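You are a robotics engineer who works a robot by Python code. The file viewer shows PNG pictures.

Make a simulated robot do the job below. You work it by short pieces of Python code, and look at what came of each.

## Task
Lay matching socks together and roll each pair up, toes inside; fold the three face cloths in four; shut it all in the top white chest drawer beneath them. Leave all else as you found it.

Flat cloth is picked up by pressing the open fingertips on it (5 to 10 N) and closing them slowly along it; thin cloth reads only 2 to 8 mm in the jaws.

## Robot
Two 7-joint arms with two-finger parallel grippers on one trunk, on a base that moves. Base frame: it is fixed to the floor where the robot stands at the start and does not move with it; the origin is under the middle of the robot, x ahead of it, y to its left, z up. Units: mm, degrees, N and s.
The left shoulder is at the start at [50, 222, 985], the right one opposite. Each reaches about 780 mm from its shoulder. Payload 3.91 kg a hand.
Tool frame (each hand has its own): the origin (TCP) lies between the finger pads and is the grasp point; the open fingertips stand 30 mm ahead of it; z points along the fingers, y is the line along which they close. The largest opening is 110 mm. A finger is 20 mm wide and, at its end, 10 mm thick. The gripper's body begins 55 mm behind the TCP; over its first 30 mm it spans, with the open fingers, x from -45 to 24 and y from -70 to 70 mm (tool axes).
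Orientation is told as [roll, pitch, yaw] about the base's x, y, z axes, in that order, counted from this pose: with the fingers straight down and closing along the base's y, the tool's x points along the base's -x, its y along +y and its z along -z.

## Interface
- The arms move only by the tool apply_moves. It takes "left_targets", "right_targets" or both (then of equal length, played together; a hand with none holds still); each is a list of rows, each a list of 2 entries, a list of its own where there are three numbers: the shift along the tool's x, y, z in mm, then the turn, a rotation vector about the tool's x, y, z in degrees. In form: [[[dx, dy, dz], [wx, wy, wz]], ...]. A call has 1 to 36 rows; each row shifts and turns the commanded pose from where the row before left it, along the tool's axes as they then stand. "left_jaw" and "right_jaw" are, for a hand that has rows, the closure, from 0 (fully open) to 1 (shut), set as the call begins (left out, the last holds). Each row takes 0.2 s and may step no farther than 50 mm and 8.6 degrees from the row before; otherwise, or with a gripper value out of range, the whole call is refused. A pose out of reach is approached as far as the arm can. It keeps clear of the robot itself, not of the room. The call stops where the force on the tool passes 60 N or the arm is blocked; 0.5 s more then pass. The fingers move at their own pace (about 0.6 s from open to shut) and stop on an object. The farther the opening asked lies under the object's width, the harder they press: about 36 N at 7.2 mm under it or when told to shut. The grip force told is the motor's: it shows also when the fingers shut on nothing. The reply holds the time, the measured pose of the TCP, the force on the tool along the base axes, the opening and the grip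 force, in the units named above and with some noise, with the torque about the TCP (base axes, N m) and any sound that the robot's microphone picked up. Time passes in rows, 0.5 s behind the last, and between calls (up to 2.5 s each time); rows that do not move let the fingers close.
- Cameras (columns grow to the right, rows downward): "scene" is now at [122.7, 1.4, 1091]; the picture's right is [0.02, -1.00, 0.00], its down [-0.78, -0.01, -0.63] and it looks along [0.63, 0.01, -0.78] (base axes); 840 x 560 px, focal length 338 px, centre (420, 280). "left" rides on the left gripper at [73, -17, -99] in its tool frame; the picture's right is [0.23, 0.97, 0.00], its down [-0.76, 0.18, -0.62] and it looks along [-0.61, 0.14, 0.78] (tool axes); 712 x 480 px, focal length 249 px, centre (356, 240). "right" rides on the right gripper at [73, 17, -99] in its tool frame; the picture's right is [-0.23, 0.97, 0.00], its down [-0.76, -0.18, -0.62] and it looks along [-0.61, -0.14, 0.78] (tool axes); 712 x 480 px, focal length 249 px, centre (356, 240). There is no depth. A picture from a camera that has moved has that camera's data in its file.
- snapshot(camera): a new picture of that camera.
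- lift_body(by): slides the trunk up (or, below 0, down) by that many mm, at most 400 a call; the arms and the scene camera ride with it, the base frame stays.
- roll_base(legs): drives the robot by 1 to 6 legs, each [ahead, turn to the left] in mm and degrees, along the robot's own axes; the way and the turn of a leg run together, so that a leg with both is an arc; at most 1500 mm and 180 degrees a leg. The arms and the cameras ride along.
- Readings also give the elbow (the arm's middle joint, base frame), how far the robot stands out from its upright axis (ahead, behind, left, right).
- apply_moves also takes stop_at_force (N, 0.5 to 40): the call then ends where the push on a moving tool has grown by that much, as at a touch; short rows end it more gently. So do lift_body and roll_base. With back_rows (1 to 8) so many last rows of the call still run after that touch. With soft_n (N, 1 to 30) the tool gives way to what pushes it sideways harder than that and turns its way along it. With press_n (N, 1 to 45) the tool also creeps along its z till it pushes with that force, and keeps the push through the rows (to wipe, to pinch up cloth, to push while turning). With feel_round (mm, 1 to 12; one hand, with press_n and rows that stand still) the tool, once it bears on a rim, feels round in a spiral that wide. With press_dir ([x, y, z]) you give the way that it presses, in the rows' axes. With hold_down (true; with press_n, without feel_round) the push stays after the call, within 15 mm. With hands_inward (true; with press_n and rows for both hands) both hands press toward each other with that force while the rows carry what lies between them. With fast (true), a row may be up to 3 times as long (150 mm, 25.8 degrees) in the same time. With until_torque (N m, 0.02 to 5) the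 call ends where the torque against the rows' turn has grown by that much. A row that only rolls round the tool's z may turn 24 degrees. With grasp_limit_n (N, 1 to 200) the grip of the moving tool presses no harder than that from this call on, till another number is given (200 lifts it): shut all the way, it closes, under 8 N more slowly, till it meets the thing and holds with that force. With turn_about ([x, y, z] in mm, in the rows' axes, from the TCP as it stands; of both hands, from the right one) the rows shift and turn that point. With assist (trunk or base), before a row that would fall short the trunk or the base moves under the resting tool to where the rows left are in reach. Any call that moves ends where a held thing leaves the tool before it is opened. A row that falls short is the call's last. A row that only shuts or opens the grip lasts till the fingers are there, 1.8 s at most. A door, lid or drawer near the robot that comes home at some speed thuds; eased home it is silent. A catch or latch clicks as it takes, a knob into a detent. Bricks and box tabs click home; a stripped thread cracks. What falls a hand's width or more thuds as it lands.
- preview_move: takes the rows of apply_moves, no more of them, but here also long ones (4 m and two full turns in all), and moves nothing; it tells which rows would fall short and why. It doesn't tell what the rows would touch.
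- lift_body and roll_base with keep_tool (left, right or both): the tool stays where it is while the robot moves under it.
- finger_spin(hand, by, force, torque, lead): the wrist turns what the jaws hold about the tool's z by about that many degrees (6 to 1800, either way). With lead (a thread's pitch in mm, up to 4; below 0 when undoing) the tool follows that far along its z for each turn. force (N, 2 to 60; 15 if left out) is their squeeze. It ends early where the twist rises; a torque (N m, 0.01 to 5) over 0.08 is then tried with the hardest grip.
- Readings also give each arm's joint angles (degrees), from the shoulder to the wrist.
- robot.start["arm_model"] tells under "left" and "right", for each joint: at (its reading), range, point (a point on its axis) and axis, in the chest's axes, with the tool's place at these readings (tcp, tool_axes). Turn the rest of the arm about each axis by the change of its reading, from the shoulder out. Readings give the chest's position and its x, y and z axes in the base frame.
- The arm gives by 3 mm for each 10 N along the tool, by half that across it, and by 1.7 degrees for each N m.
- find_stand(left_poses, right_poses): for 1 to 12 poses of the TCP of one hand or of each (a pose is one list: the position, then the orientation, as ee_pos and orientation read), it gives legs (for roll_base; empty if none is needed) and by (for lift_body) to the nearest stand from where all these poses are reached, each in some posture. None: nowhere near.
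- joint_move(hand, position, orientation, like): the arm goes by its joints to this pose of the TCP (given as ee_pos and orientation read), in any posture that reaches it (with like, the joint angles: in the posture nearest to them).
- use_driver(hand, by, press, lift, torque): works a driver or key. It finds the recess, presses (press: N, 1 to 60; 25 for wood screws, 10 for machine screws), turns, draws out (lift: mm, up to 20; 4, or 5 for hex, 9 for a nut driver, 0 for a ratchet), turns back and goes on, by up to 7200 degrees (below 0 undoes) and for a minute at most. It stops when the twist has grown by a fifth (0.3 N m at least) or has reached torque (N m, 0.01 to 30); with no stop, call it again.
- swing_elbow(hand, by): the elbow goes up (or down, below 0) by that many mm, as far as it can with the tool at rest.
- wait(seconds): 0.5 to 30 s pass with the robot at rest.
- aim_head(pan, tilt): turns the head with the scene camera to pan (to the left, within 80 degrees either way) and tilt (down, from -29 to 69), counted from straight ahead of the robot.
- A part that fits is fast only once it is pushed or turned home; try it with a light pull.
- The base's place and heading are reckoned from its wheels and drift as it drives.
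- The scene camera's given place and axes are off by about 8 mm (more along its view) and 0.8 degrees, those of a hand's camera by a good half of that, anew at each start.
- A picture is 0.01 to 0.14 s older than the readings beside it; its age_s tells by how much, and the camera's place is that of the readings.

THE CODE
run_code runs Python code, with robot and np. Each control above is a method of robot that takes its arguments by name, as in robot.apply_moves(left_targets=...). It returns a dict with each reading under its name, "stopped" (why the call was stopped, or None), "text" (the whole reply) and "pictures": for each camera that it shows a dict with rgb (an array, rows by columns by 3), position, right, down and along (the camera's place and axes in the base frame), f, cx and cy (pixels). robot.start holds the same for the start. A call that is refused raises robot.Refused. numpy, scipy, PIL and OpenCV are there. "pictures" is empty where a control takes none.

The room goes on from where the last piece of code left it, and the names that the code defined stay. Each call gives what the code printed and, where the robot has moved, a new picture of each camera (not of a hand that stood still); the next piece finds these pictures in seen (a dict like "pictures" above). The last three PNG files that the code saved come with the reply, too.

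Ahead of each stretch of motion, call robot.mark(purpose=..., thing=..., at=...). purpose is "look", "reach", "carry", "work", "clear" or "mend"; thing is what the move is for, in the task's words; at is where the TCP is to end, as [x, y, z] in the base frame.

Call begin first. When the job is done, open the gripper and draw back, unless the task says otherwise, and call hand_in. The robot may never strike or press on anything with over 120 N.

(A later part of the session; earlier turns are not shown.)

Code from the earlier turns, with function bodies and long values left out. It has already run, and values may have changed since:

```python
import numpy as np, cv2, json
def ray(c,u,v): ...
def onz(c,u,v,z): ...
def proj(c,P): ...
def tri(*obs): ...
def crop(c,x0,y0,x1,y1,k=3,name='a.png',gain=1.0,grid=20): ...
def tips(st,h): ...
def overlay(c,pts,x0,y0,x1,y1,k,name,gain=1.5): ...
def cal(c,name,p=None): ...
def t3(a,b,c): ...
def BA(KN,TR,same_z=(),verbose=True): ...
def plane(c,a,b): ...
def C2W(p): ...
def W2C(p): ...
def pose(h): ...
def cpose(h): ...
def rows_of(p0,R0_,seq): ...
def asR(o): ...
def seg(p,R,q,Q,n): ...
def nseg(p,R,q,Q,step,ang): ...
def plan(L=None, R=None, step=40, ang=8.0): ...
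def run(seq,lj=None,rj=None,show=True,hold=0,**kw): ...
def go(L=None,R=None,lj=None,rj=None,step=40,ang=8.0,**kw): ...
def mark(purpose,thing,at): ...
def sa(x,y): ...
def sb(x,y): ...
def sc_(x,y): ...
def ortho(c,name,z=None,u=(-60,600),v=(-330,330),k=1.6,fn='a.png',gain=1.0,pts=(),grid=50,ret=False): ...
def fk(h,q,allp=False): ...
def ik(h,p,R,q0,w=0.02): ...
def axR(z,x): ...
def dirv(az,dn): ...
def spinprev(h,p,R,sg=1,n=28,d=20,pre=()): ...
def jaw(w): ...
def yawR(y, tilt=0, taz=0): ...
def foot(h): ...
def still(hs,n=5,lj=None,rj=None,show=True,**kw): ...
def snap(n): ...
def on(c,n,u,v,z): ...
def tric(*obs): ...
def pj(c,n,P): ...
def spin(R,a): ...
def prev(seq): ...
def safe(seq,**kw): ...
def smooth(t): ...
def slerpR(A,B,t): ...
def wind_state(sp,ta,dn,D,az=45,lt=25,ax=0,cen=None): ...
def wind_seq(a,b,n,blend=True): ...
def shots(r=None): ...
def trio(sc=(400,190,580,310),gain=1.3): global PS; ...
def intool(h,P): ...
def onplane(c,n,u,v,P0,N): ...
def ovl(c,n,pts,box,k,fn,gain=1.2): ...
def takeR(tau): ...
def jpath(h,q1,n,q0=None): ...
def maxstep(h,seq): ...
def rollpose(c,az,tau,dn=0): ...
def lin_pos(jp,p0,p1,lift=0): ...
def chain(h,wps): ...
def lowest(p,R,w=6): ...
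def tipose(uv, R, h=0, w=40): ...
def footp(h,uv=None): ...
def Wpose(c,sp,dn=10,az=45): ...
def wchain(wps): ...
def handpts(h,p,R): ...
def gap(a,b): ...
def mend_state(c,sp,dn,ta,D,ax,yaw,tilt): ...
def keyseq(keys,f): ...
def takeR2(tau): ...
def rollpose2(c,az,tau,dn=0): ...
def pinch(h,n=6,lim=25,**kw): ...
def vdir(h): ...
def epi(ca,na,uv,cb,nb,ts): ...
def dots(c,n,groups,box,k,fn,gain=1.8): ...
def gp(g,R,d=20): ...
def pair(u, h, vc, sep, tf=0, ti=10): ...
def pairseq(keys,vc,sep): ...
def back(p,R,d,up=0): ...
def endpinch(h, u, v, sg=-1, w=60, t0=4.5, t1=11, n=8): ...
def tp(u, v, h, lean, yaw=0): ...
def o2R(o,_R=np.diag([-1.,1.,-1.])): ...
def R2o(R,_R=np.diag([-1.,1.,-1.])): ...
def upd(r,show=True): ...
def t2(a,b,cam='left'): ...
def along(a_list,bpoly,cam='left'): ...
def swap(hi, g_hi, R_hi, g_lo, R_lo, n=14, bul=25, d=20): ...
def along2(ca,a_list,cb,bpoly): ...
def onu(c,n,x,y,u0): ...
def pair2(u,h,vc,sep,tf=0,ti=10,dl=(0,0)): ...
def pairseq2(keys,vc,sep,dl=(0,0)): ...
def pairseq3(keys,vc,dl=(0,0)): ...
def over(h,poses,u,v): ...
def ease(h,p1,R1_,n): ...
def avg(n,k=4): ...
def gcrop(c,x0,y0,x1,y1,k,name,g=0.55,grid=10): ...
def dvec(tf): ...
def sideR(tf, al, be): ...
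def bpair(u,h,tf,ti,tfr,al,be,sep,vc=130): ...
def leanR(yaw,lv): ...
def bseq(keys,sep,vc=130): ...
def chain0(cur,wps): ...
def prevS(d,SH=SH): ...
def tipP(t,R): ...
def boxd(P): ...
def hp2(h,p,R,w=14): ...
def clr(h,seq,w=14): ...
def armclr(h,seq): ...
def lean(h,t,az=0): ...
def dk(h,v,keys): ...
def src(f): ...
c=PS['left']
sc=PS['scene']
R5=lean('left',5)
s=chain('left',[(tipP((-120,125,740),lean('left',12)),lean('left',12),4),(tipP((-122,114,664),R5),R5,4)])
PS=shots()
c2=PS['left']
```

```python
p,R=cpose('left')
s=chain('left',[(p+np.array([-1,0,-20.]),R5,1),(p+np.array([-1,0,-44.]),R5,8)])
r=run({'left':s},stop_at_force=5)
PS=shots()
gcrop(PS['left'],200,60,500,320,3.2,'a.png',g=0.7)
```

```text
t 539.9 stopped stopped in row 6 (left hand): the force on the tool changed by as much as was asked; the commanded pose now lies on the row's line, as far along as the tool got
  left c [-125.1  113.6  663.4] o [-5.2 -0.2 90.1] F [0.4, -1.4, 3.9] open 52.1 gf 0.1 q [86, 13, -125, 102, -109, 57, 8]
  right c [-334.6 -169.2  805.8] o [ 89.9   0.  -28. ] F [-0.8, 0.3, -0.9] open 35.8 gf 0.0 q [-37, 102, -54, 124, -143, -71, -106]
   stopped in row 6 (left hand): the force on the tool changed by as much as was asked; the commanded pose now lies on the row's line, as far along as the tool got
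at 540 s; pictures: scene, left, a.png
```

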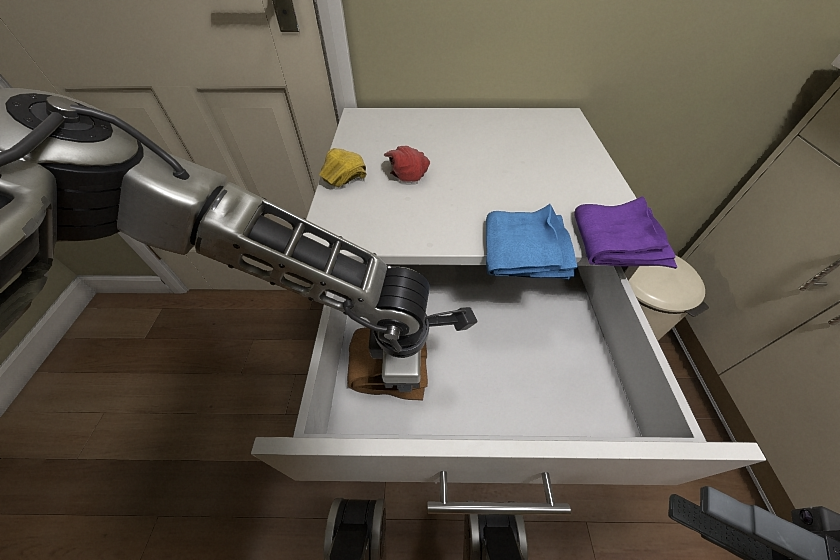

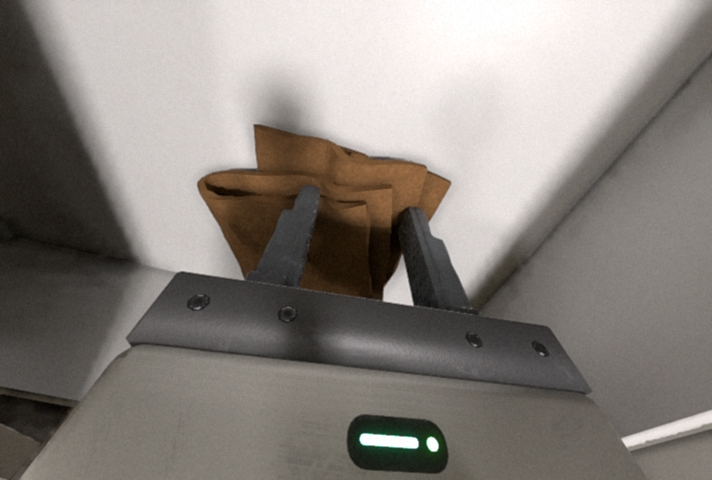

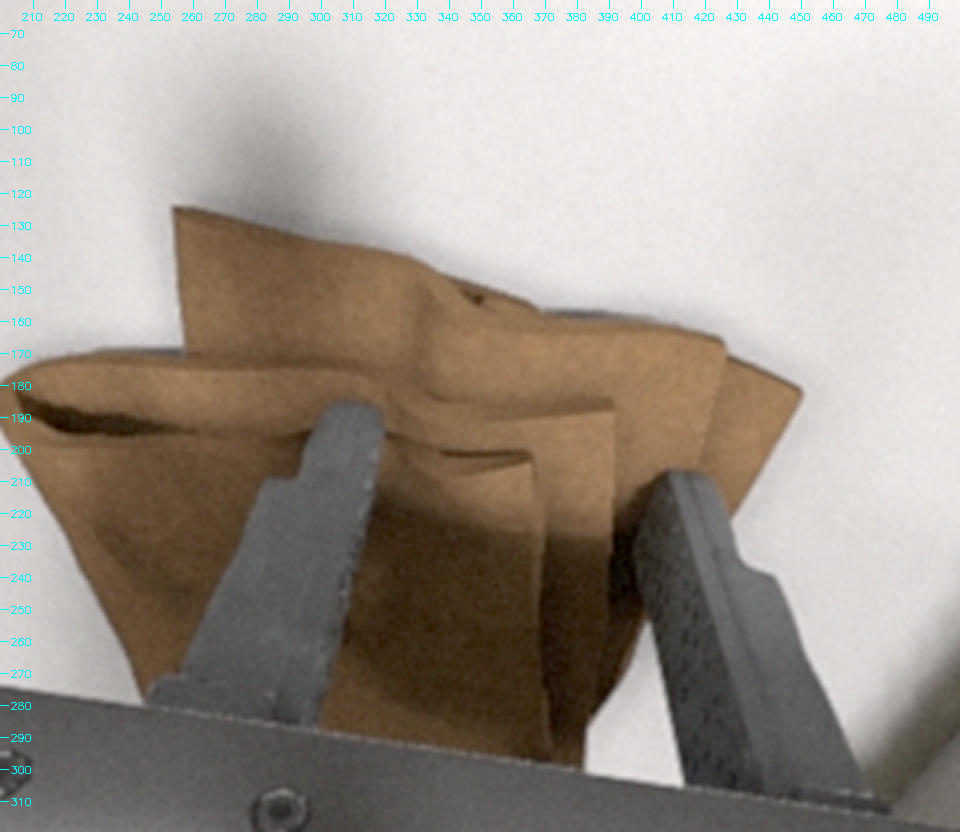

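```python
p,R=cpose('left')
s=chain('left',[(p+np.array([13,0,1.5]),R5,1)])
r=run({'left':s},lj=1,hold=3,grasp_limit_n=20)
p,R=cpose('left')
r=run({'left':chain('left',[(p+np.array([-6,-4,14.]),R5,2)])})
PS=shots()
gcrop(PS['left'],200,60,500,320,3.2,'a.png',g=0.7)
gcrop(PS['scene'],320,280,480,410,6,'b.png',g=0.7)
```

```text
t 541.2 stopped None
  left c [-111.9  113.8  665. ] o [-5.2  0.1 90.1] F [0.8, 0.2, 3.2] open 23.5 gf 3.1 q [86, 13, -124, 100, -107, 57, 5]
  right c [-334.5 -169.3  805.9] o [ 89.9   0.  -28. ] F [-1.0, 0.3, -0.9] open 35.8 gf 0.0 q [-37, 102, -54, 124, -143, -71, -106]
t 542.1 stopped None
  left c [-118.4  110.1  678.3] o [-5.  0. 90.] F [1.2, -1.0, -0.7] open 12.5 gf 15.8 q [88, 13, -123, 102, -106, 58, 6]
  right c [-334.4 -169.2  805.9] o [ 89.9   0.  -28. ] F [-0.7, 0.3, -0.9] open 35.8 gf 0.0 q [-37, 102, -54, 124, -143, -71, -106]
at 542 s; pictures: scene, left, a.png, b.png
```

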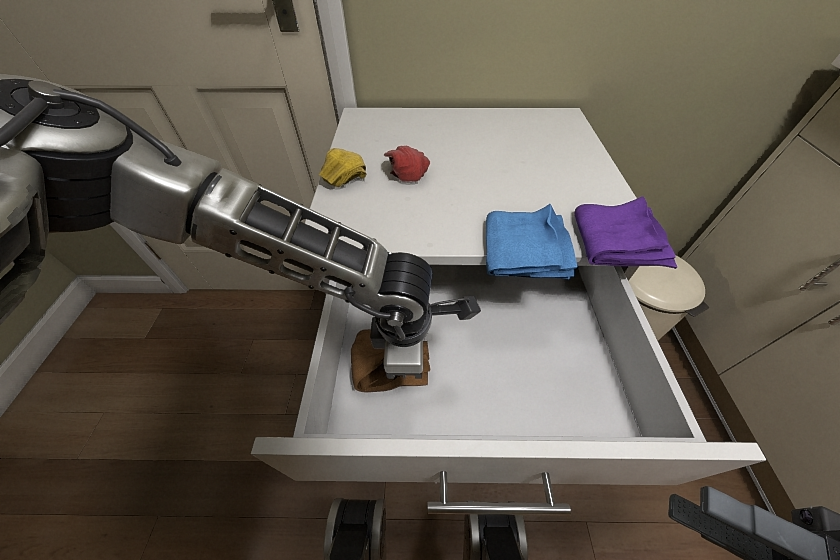

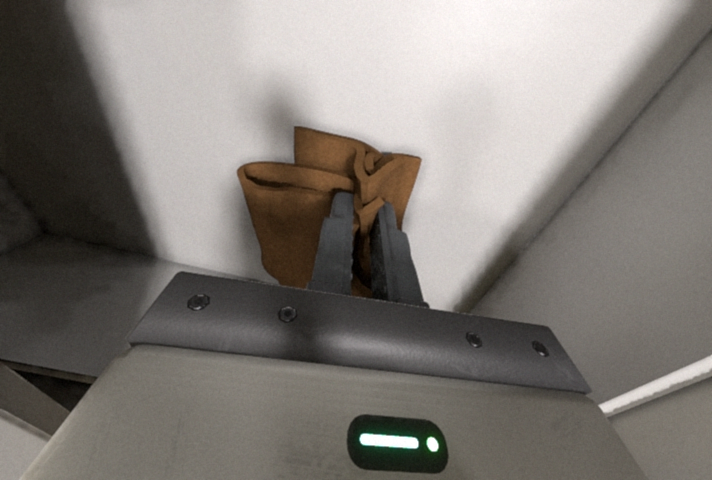

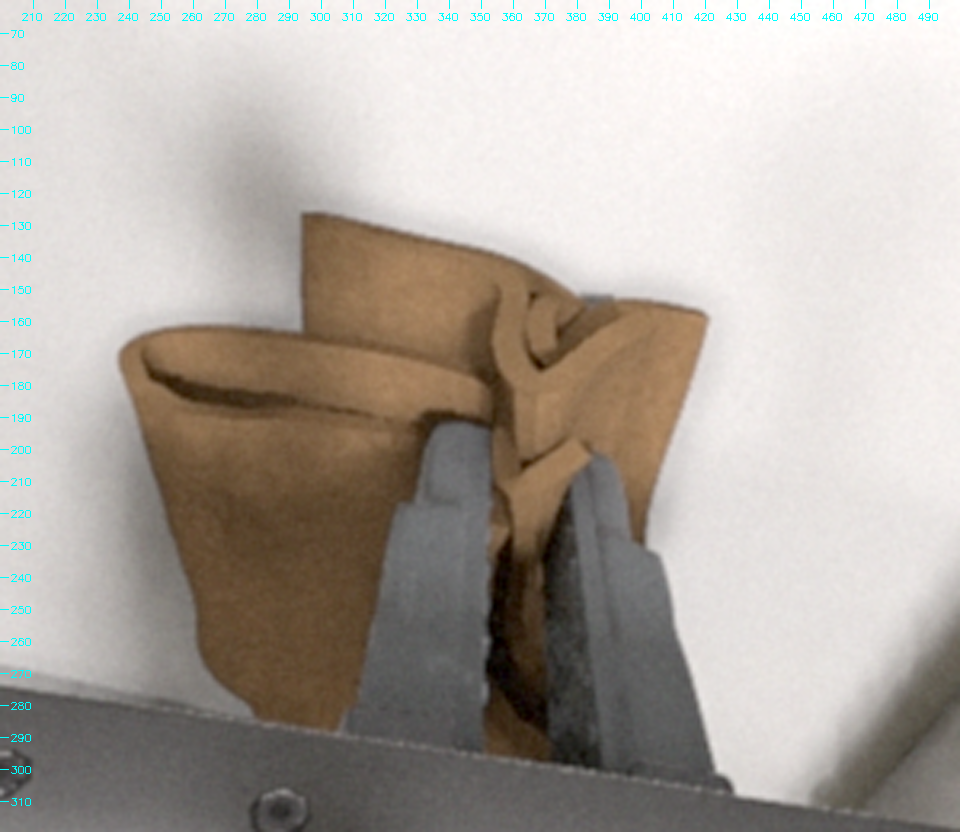

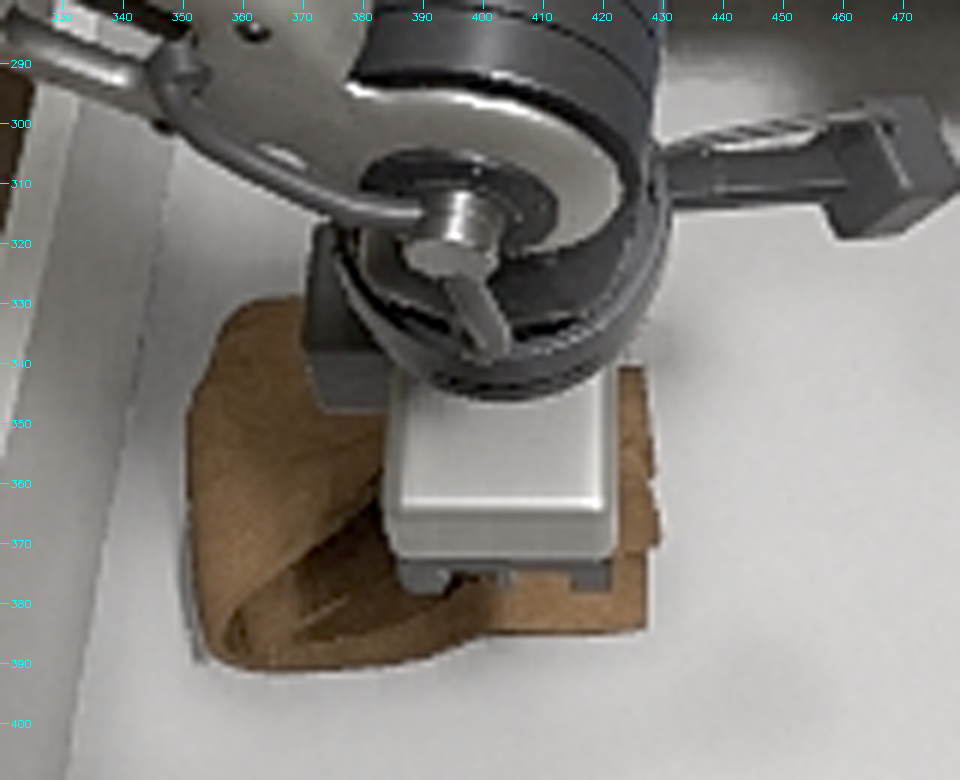

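```python
c3=PS['left'];sc=PS['scene']
print('low far',tric((c3,'left',294.5,126),(sc,'scene',427,340.5)))
print('front corner',tric((c3,'left',421,158),(sc,'scene',427.5,384)))
print('other',tric((c3,'left',403,157),(sc,'scene',429.7,370)))
print('up far',[on(c3,'left',237,171,z).round() for z in (632,640,648)])
print('ridge',[on(c3,'left',366,180,z).round() for z in (635,645,655)])
gcrop(c3,320,130,440,260,8,'a.png',g=0.6)
```

```text
low far (array([-65. ,  79.7, 623.4]), [1.0, 1.0])
front corner (array([-143.8,   78.9,  623.6]), [0.7, 0.7])
other (array([-129.3,   75.2,  644.2]), [1.1, 1.1])
up far [array([-34., 113., 632.]), array([-38., 108., 640.]), array([-42., 104., 648.])]
ridge [array([-114.,   96.,  635.]), array([-114.,   91.,  645.]), array([-113.,   87.,  655.])]
at 542 s; pictures: a.png
```

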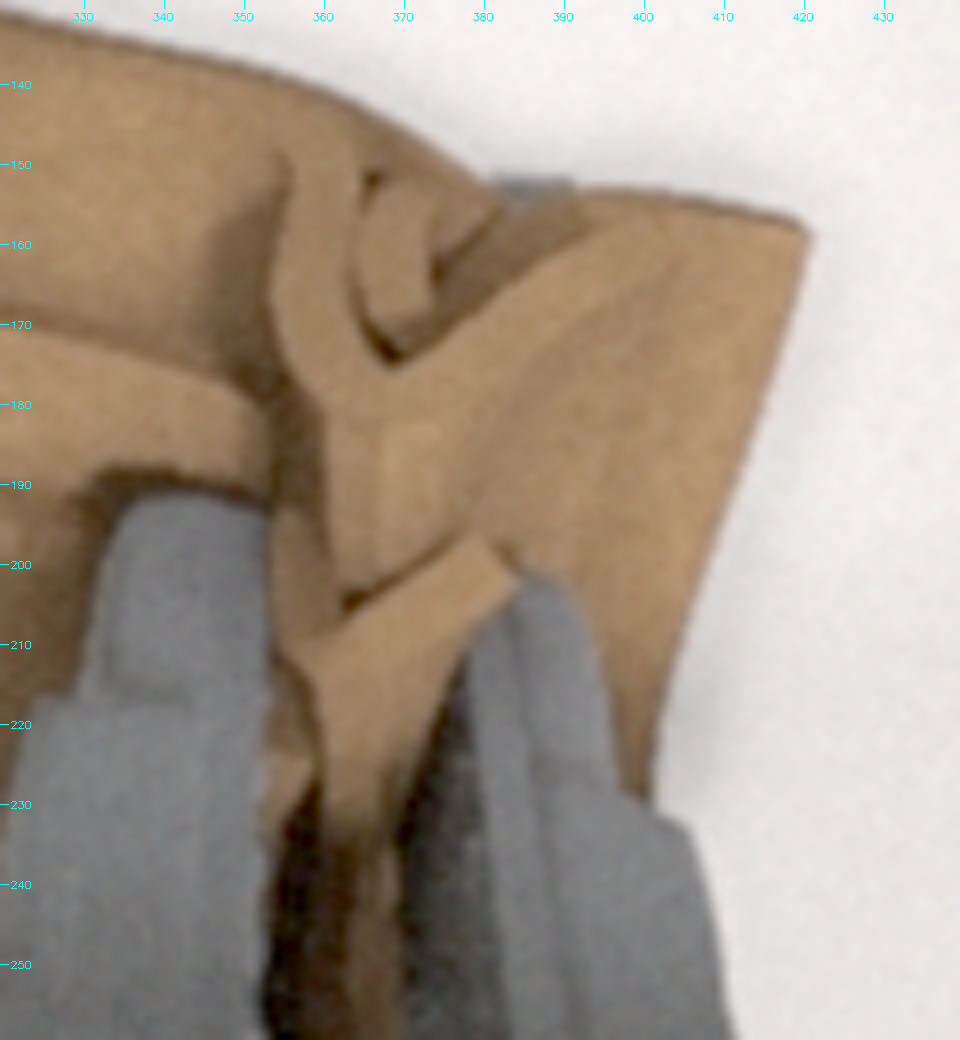

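```python
p,R=cpose('left')
r=run({'left':chain('left',[(p+np.array([-8,-5,8.]),R5,2),(p+np.array([-26,-16,8.]),R5,3)])})
PS=shots();c3=PS['left']
gcrop(PS['left'],180,60,480,320,3.2,'a.png',g=0.7)
gcrop(PS['scene'],320,280,480,410,6,'b.png',g=0.7)
```

```text
t 543.5 stopped None
  left c [-144.5   93.7  686. ] o [-5.  -0.1 89.9] F [2.2, 0.0, -1.3] open 12.2 gf 18.3 q [88, 11, -122, 106, -108, 60, 12]
  right c [-334.4 -169.3  805.9] o [ 89.9   0.  -28. ] F [-0.8, 0.4, -0.7] open 35.8 gf 0.0 q [-37, 102, -54, 124, -143, -71, -106]
at 544 s; pictures: scene, left, a.png, b.png
```

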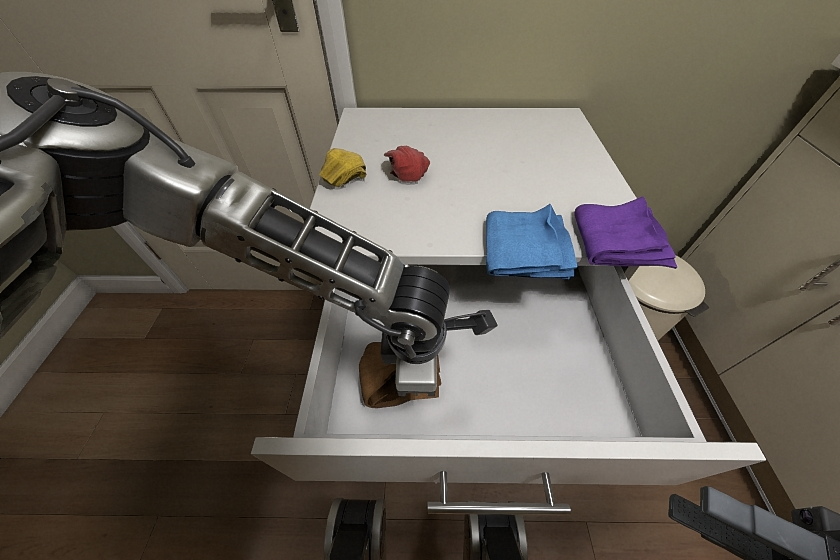

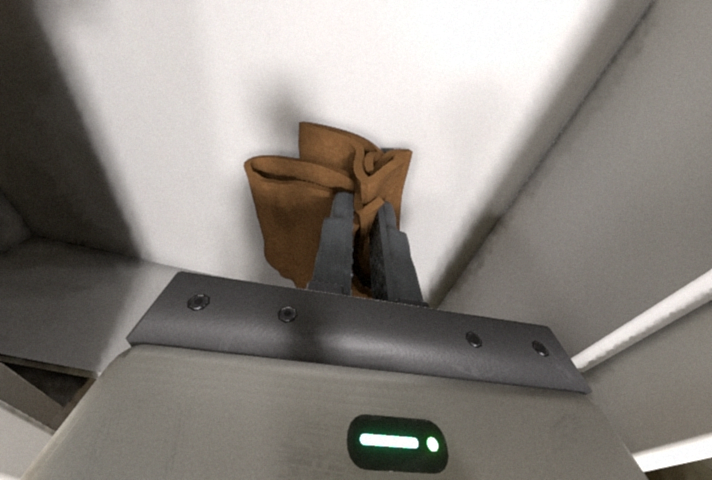

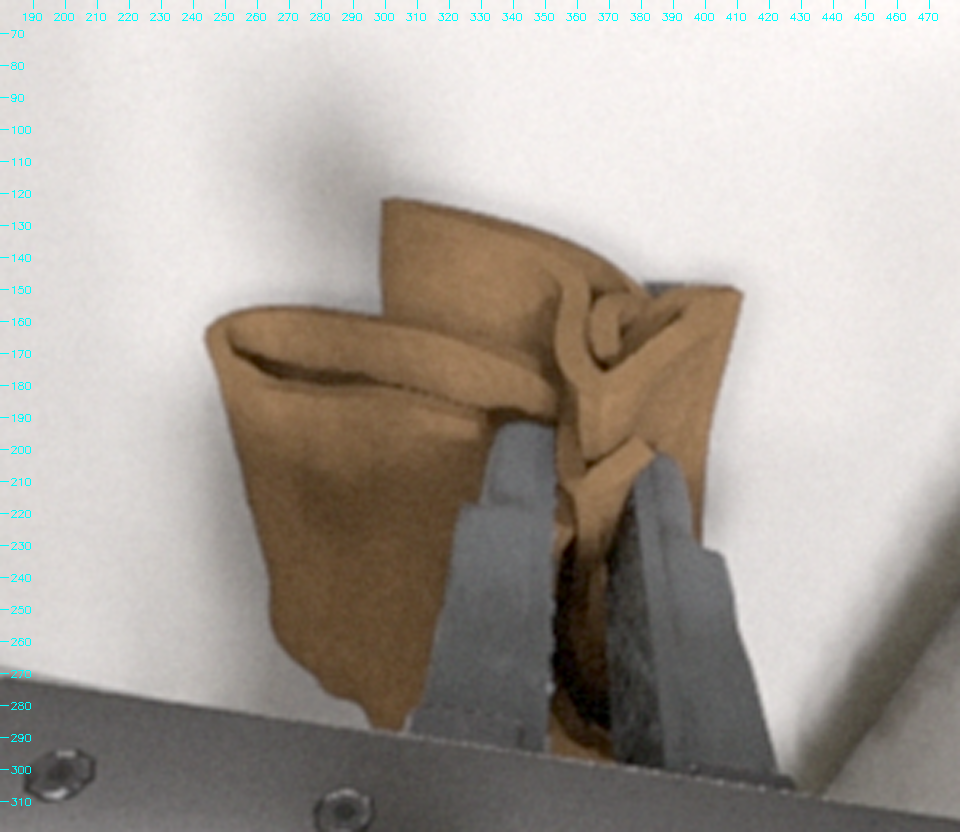

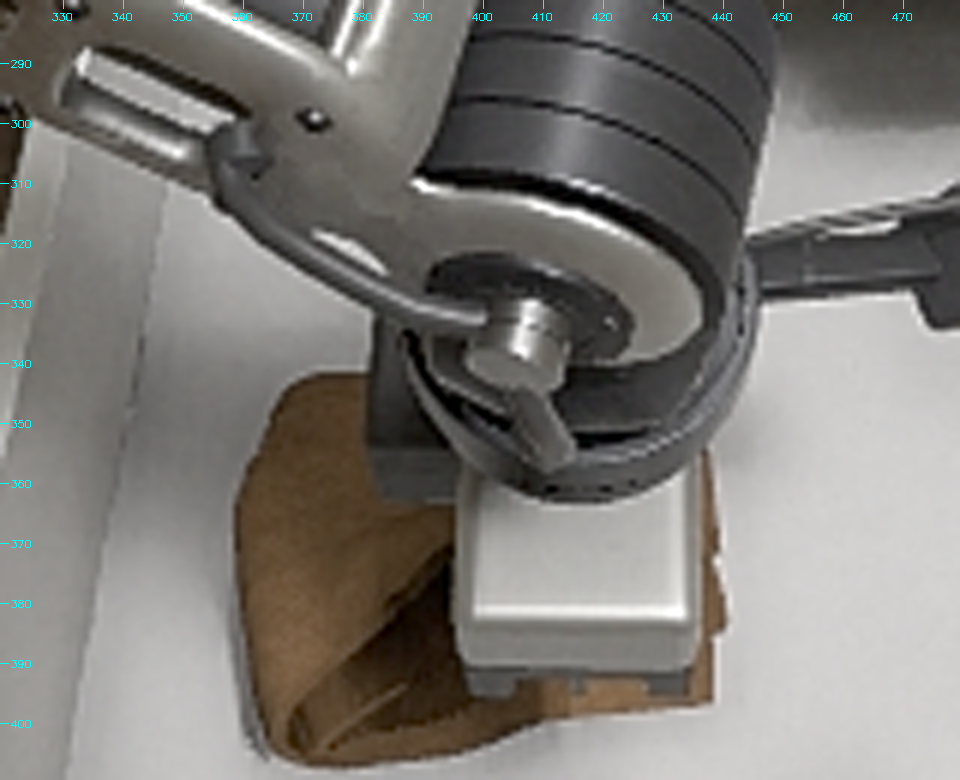

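```python
r=still(['left'],2,lj=jaw(21))
PS=shots();c3=PS['left']
gcrop(PS['left'],210,90,450,300,4,'a.png',g=0.6)
```

```text
t 548.9 stopped None
  left c [-144.6   93.7  686. ] o [-4.9  0.  89.8] F [2.2, 0.0, -1.1] open 21.6 gf 0.1 q [88, 11, -122, 106, -108, 60, 12]
  right c [-334.4 -169.3  805.8] o [ 89.9   0.  -28. ] F [-0.7, 0.4, -0.7] open 35.8 gf 0.1 q [-37, 102, -54, 124, -143, -71, -106]
at 549 s; pictures: scene, left, a.png
```

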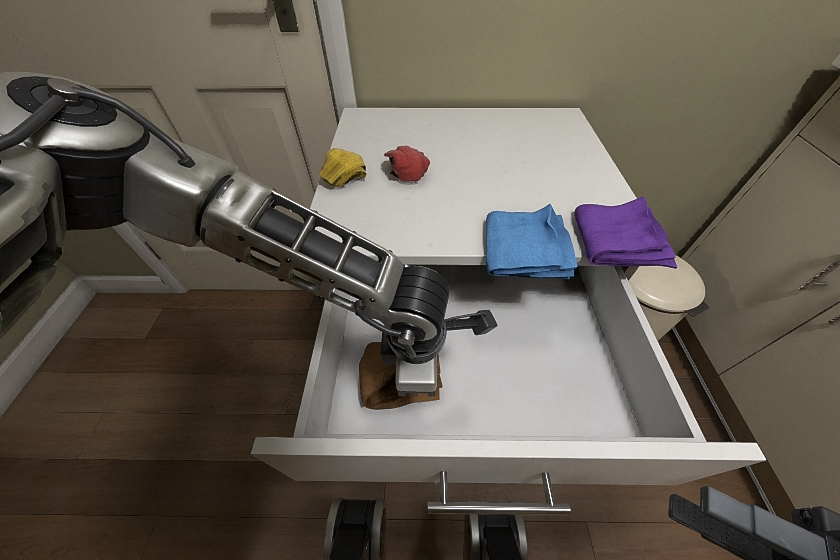

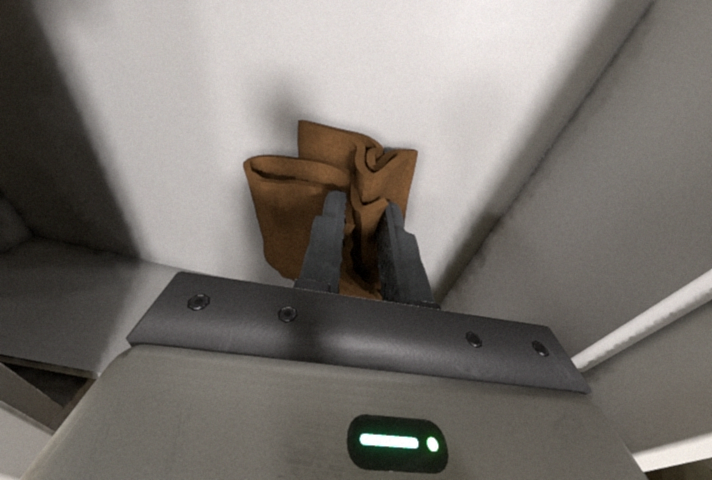

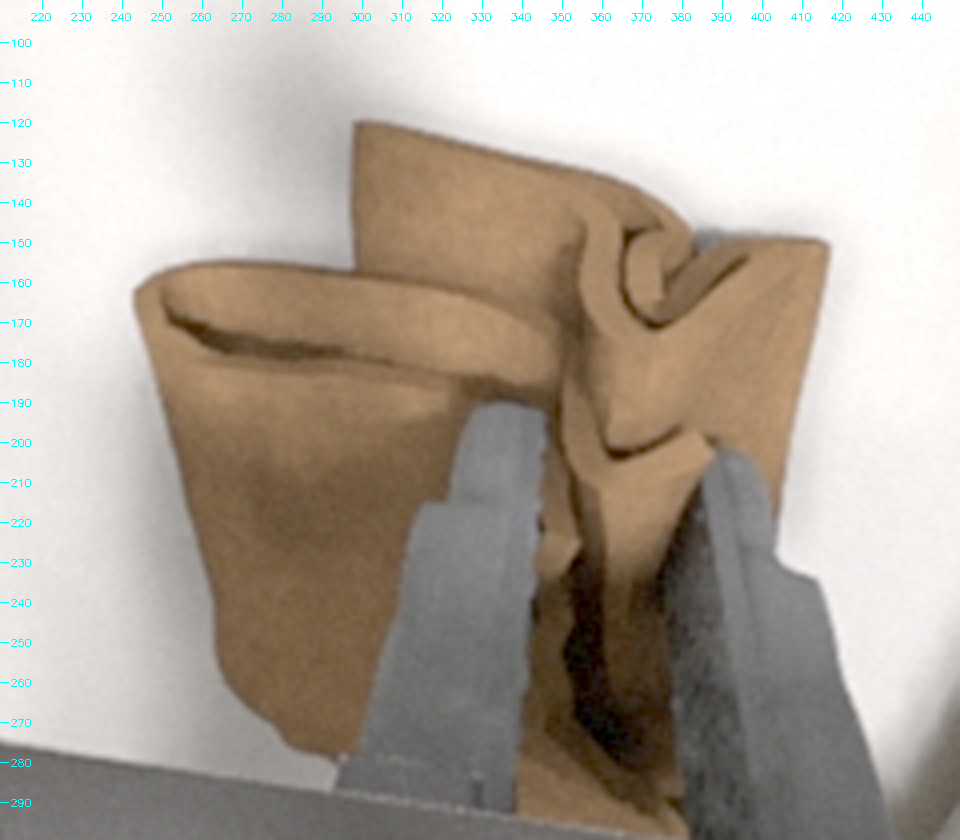

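```python
p,R=cpose('left')
r=run({'left':chain('left',[(p+np.array([-0.6,0,7.]),R5,1)])},show=False)
r=still(['left'],4,lj=1,grasp_limit_n=20)
p,R=cpose('left')
r=run({'left':chain('left',[(p+np.array([-3,-2,8.]),R5,1),(p+np.array([-12,-9,9.]),R5,2)])})
PS=shots();c3=PS['left']
gcrop(PS['left'],210,90,450,300,4,'a.png',g=0.6)
gcrop(PS['scene'],340,310,480,430,6,'b.png',g=0.7)
```

```text
t 550.8 stopped None
  left c [-144.5   93.8  692.7] o [-5.   0.  90.2] F [1.1, -0.6, -1.0] open 12.0 gf 18.3 q [89, 11, -122, 107, -107, 61, 12]
  right c [-334.4 -169.3  805.8] o [ 89.9   0.  -28. ] F [-0.7, 0.5, -0.9] open 35.8 gf 0.1 q [-37, 102, -54, 124, -143, -71, -106]
t 551.7 stopped None
  left c [-156.8   85.1  702.3] o [-5.   0.  90.2] F [1.8, 0.7, -0.6] open 12.0 gf 18.3 q [89, 10, -120, 109, -107, 63, 15]
  right c [-334.4 -169.3  805.8] o [ 89.9   0.  -28. ] F [-0.7, 0.3, -0.9] open 35.8 gf 0.0 q [-37, 102, -54, 124, -143, -71, -106]
at 552 s; pictures: scene, left, a.png, b.png
```

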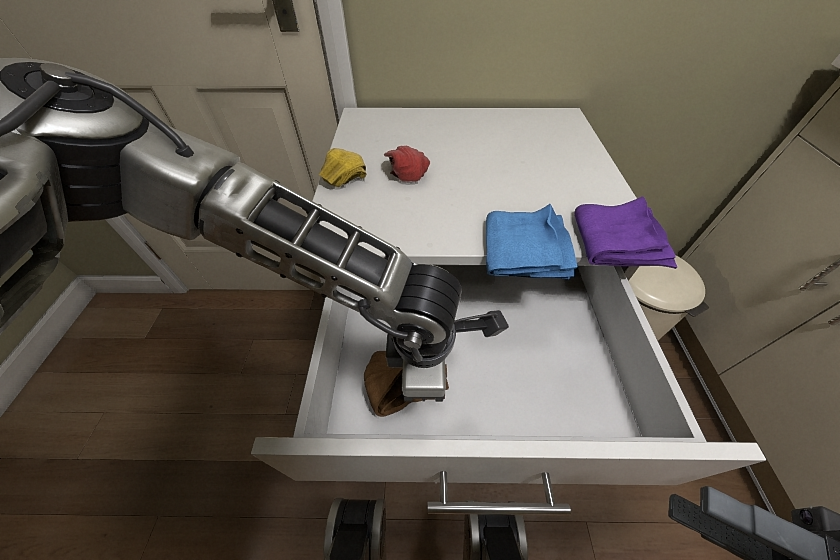

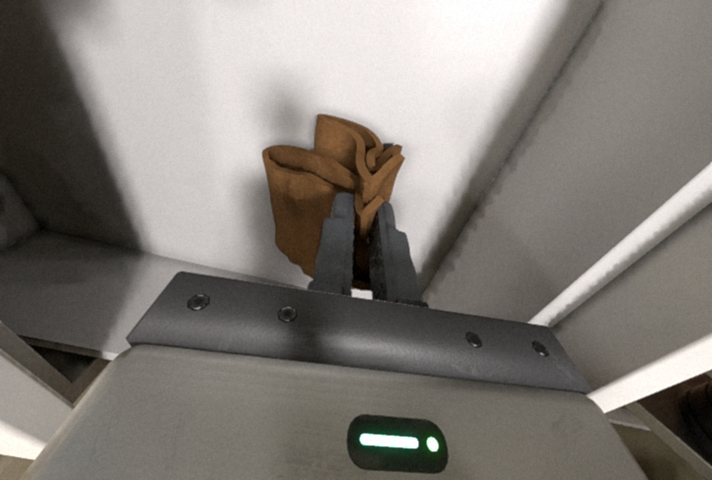

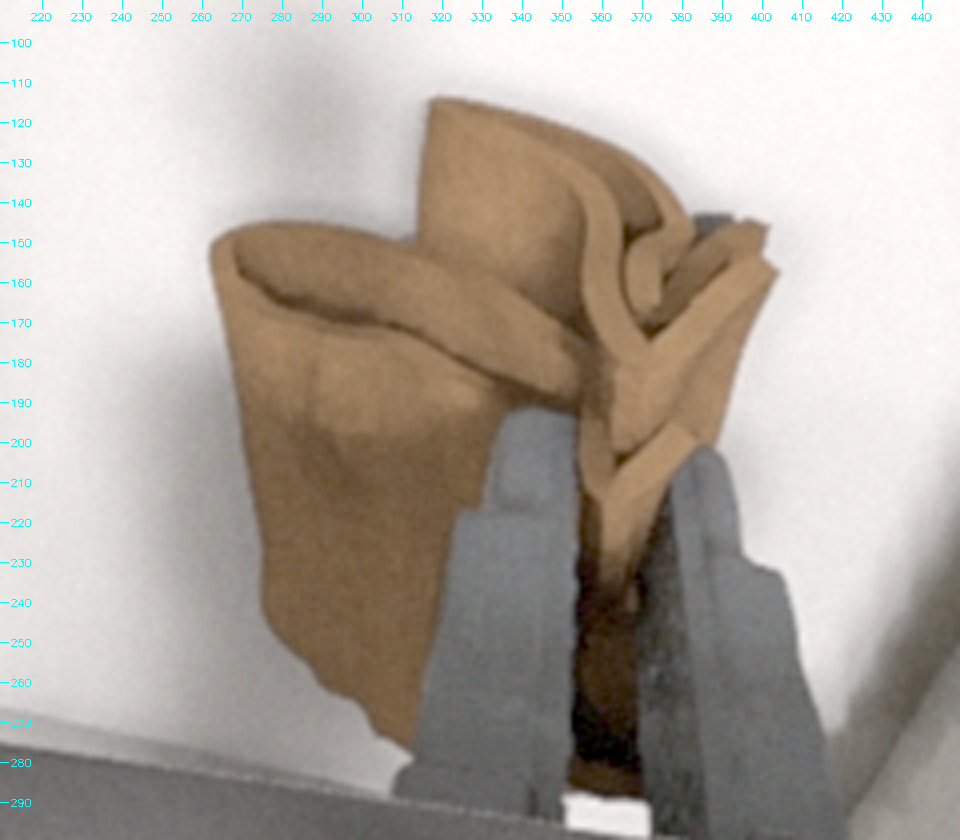

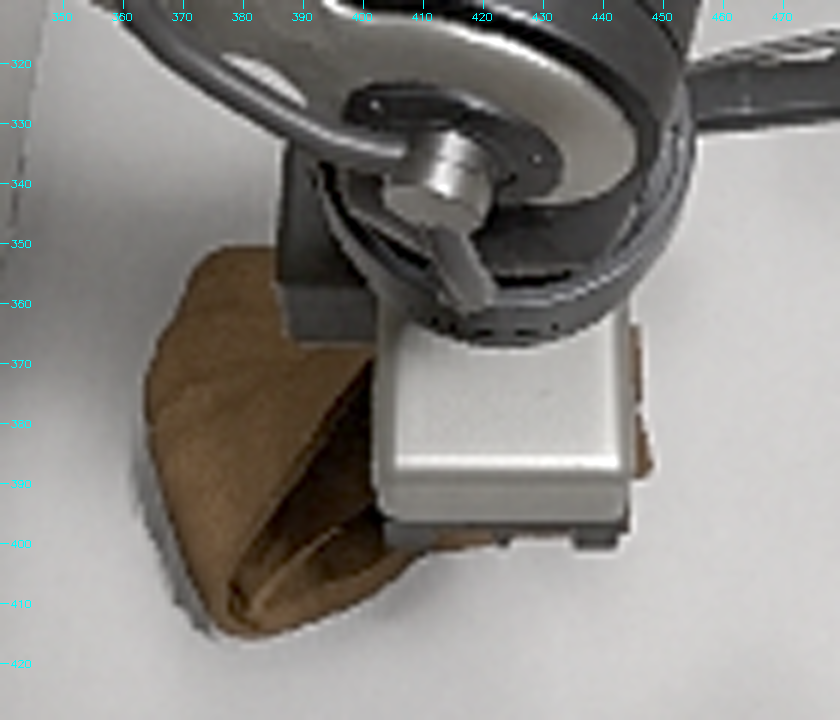

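```python
R8=lean('left',8)
s=chain('left',[(tipP((-135,97,660),R5),R5,3),(tipP((-124,104,643),R8),R8,2)])
r=run({'left':s})
p,R=cpose('left')
r=run({'left':chain('left',[(p+np.array([0,0,-14.]),R8,4)])},stop_at_force=5)
PS=shots();c3=PS['left']
gcrop(PS['left'],200,90,460,300,4,'a.png',g=0.6)
gcrop(PS['scene'],320,290,480,420,6,'b.png',g=0.7)
```

```text
t 553.3 stopped None
  left c [-128.6  103.3  674.9] o [-7.6  0.2 89.8] F [0.6, -2.7, 5.3] open 12.0 gf 18.0 q [87, 12, -124, 104, -112, 58, 12]
  right c [-334.6 -169.2  806.4] o [ 90.   0. -28.] F [-0.6, 0.7, -0.5] open 35.8 gf 0.0 q [-37, 102, -54, 124, -143, -71, -106]
t 554.4 stopped stopped in row 3 (left hand): the force on the tool changed by as much as was asked; the commanded pose now lies on the row's line, as far along as the tool got
  left c [-127.9  103.4  673.8] o [-7.7  0.1 89.8] F [-1.0, -0.9, 4.6] open 12.0 gf 18.4 q [87, 12, -124, 104, -112, 59, 12]
  right c [-334.6 -169.2  805.9] o [ 89.9   0.  -28. ] F [-0.2, 0.6, -0.9] open 35.8 gf 0.0 q [-37, 102, -54, 124, -143, -71, -106]
   stopped in row 3 (left hand): the force on the tool changed by as much as was asked; the commanded pose now lies on the row's line, as far along as the tool got
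at 554 s; pictures: scene, left, a.png, b.png
```

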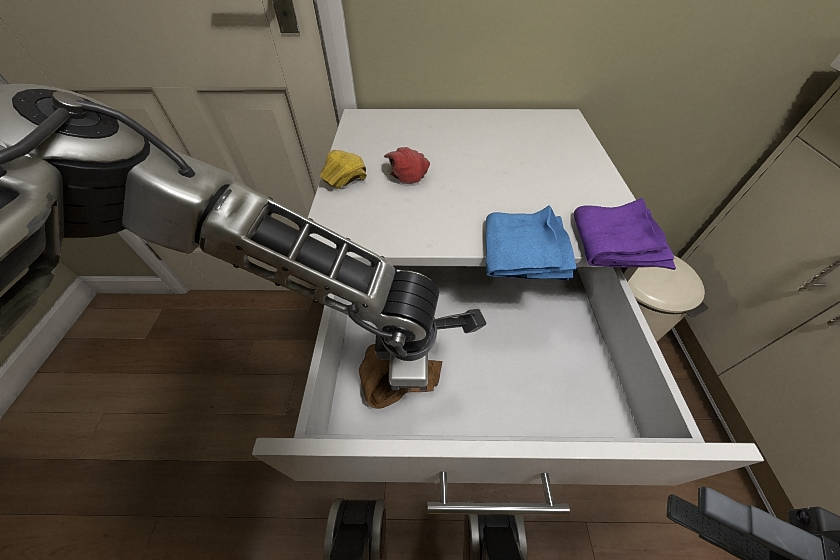

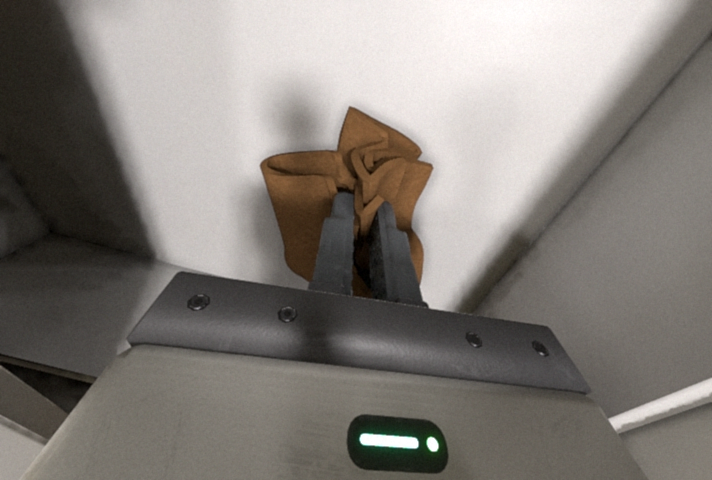

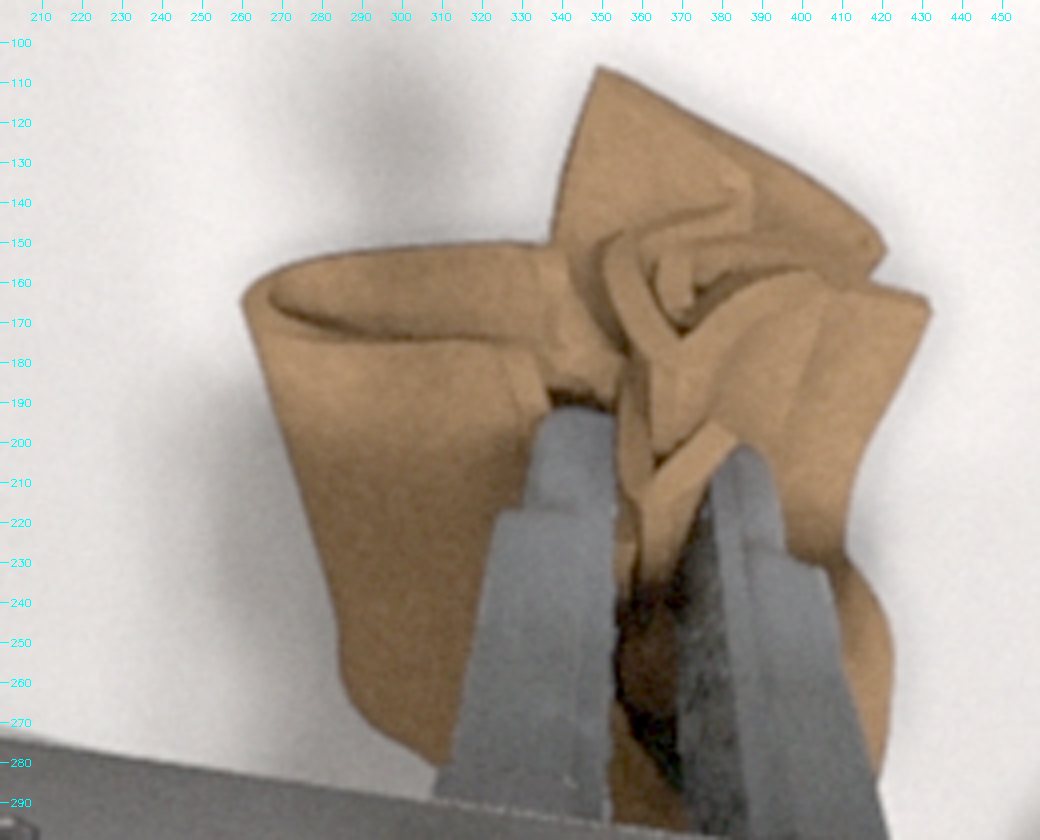

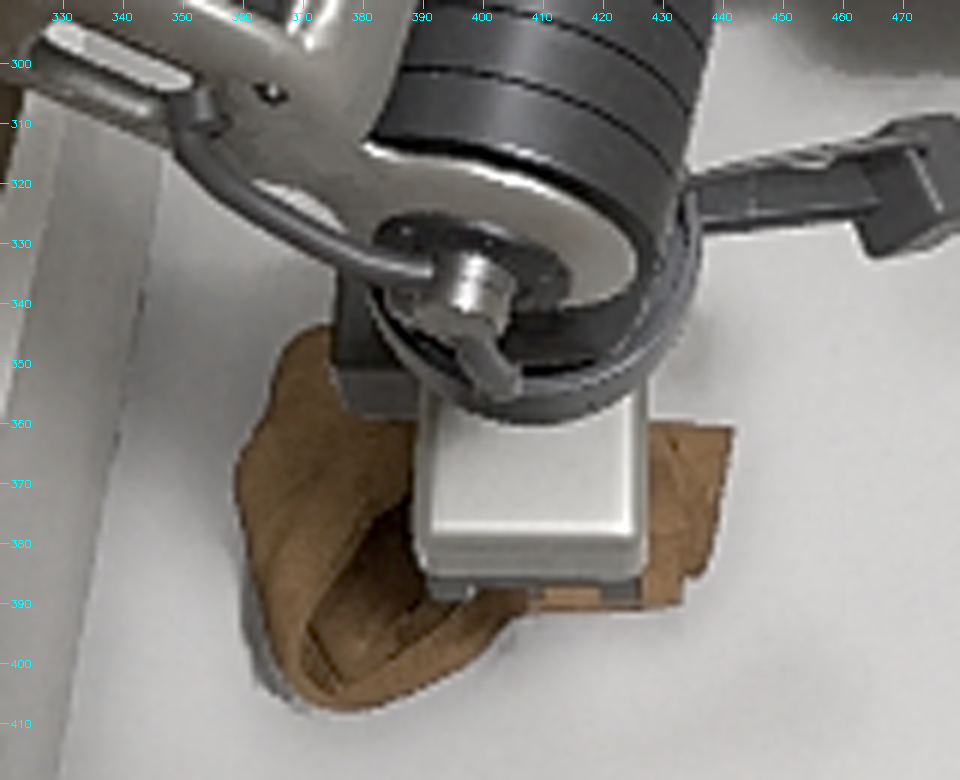

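```python
s=chain('left',[(tipP((-128,100,675),R8),R8,2),(tipP((-112,116,712),R8),R8,3),(tipP((-98,130,722),R8),R8,2)])
print(clr('left',s))
r=run({'left':s})
PS=shots();c3=PS['left']
gcrop(PS['left'],200,60,460,300,4,'a.png',g=0.6)
gcrop(PS['scene'],320,270,480,420,6,'b.png',g=0.7)
```

```text
{'panel': 49, 'fwall': 42, 'lwall': 85, 'rwall': 249, 'slab': 49, 'handle': 89}
t 556.1 stopped None
  left c [-102.1  130.7  750.3] o [-8.1  0.2 89.8] F [0.7, -1.7, -1.0] open 12.0 gf 17.9 q [96, 20, -119, 110, -103, 63, 4]
  right c [-334.4 -169.2  805.9] o [ 89.9   0.  -28. ] F [-0.2, 0.4, -0.9] open 35.8 gf 0.1 q [-37, 102, -54, 124, -143, -71, -106]
at 556 s; pictures: scene, left, a.png, b.png
```

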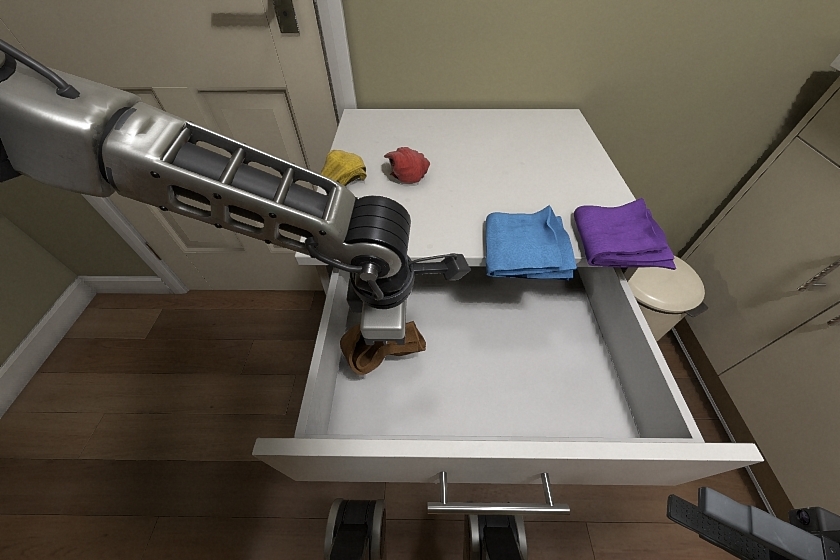

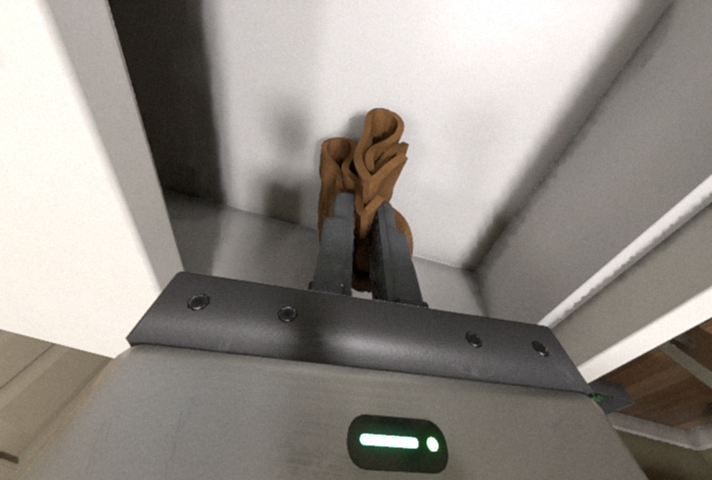

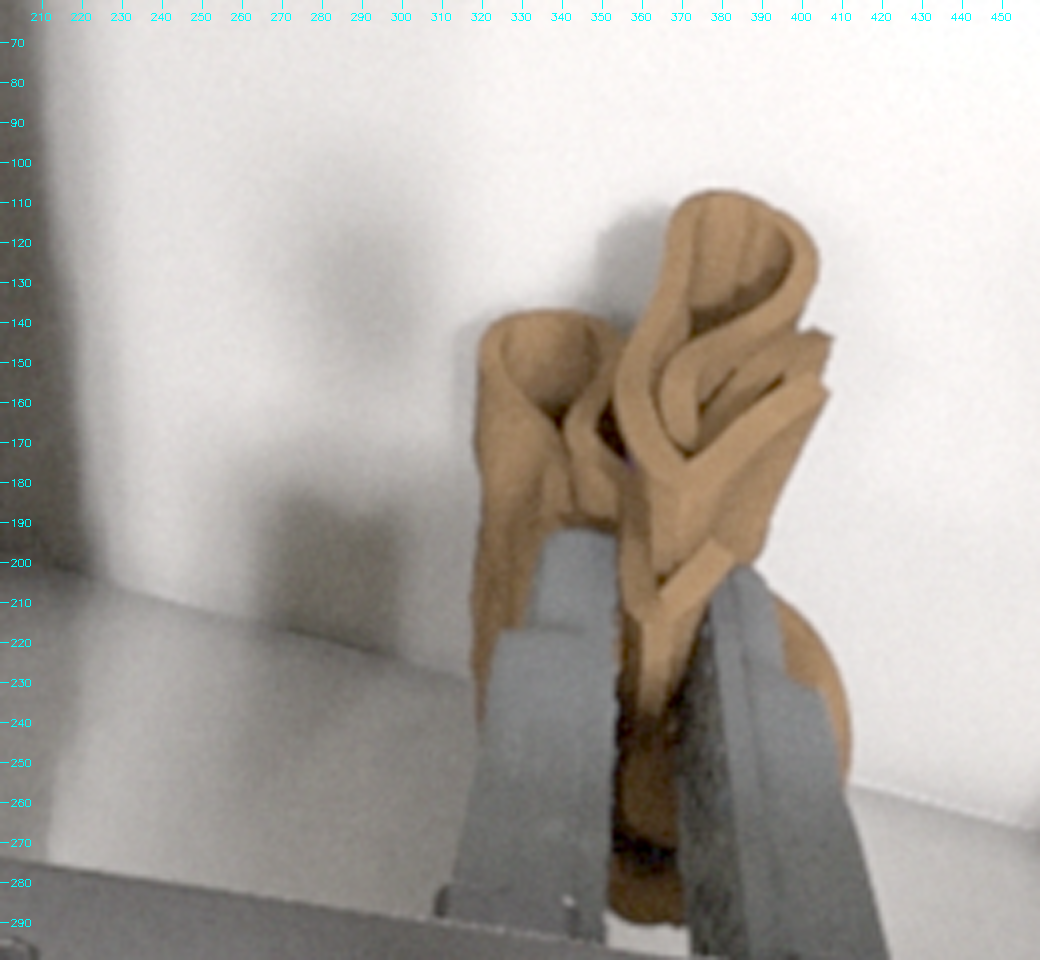

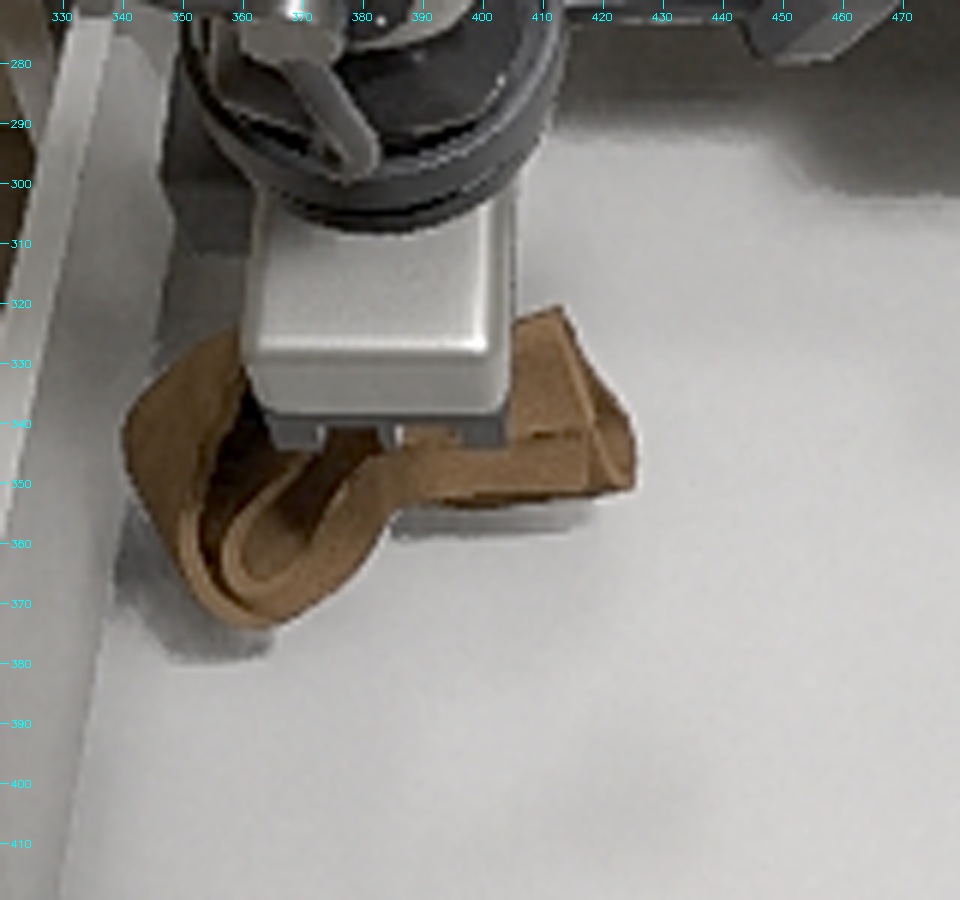

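```python
K=[((-75,150,755),14,2),((-56,170,752),20,2),((-58,168,722),20,2),((-76,143,695),17,3),((-104,108,672),13,4),((-130,80,656),9,4),((-145,66,648),8,3)]
s=chain('left',[(tipP(t,lean('left',l)),lean('left',l),n) for t,l,n in K])
print(clr('left',s),armclr('left',s))
r=safe({'left':s})
PS=shots();c3=PS['left']
gcrop(PS['left'],200,60,460,310,4,'a.png',g=0.6)
gcrop(PS['scene'],340,300,500,430,6,'b.png',g=0.7)
```

```text
{'panel': 29, 'fwall': 20, 'lwall': 52, 'rwall': 212, 'slab': 32, 'handle': 67} (137, array([  84.,    6., -120.,  103., -113.,   64.,   17.]), array([-139.,  315., 1007.]))
t 561.1 stopped None
  left c [-149.6   65.7  677.6] o [-8.1 -0.4 90.1] F [1.9, 0.3, 1.0] open 11.3 gf 19.8 q [84, 6, -121, 103, -113, 64, 17]
  right c [-334.4 -169.2  805.9] o [ 89.9   0.  -28. ] F [-0.2, 0.4, -0.5] open 35.8 gf 0.1 q [-37, 102, -54, 124, -144, -71, -106]
at 561 s; pictures: scene, left, a.png, b.png
```

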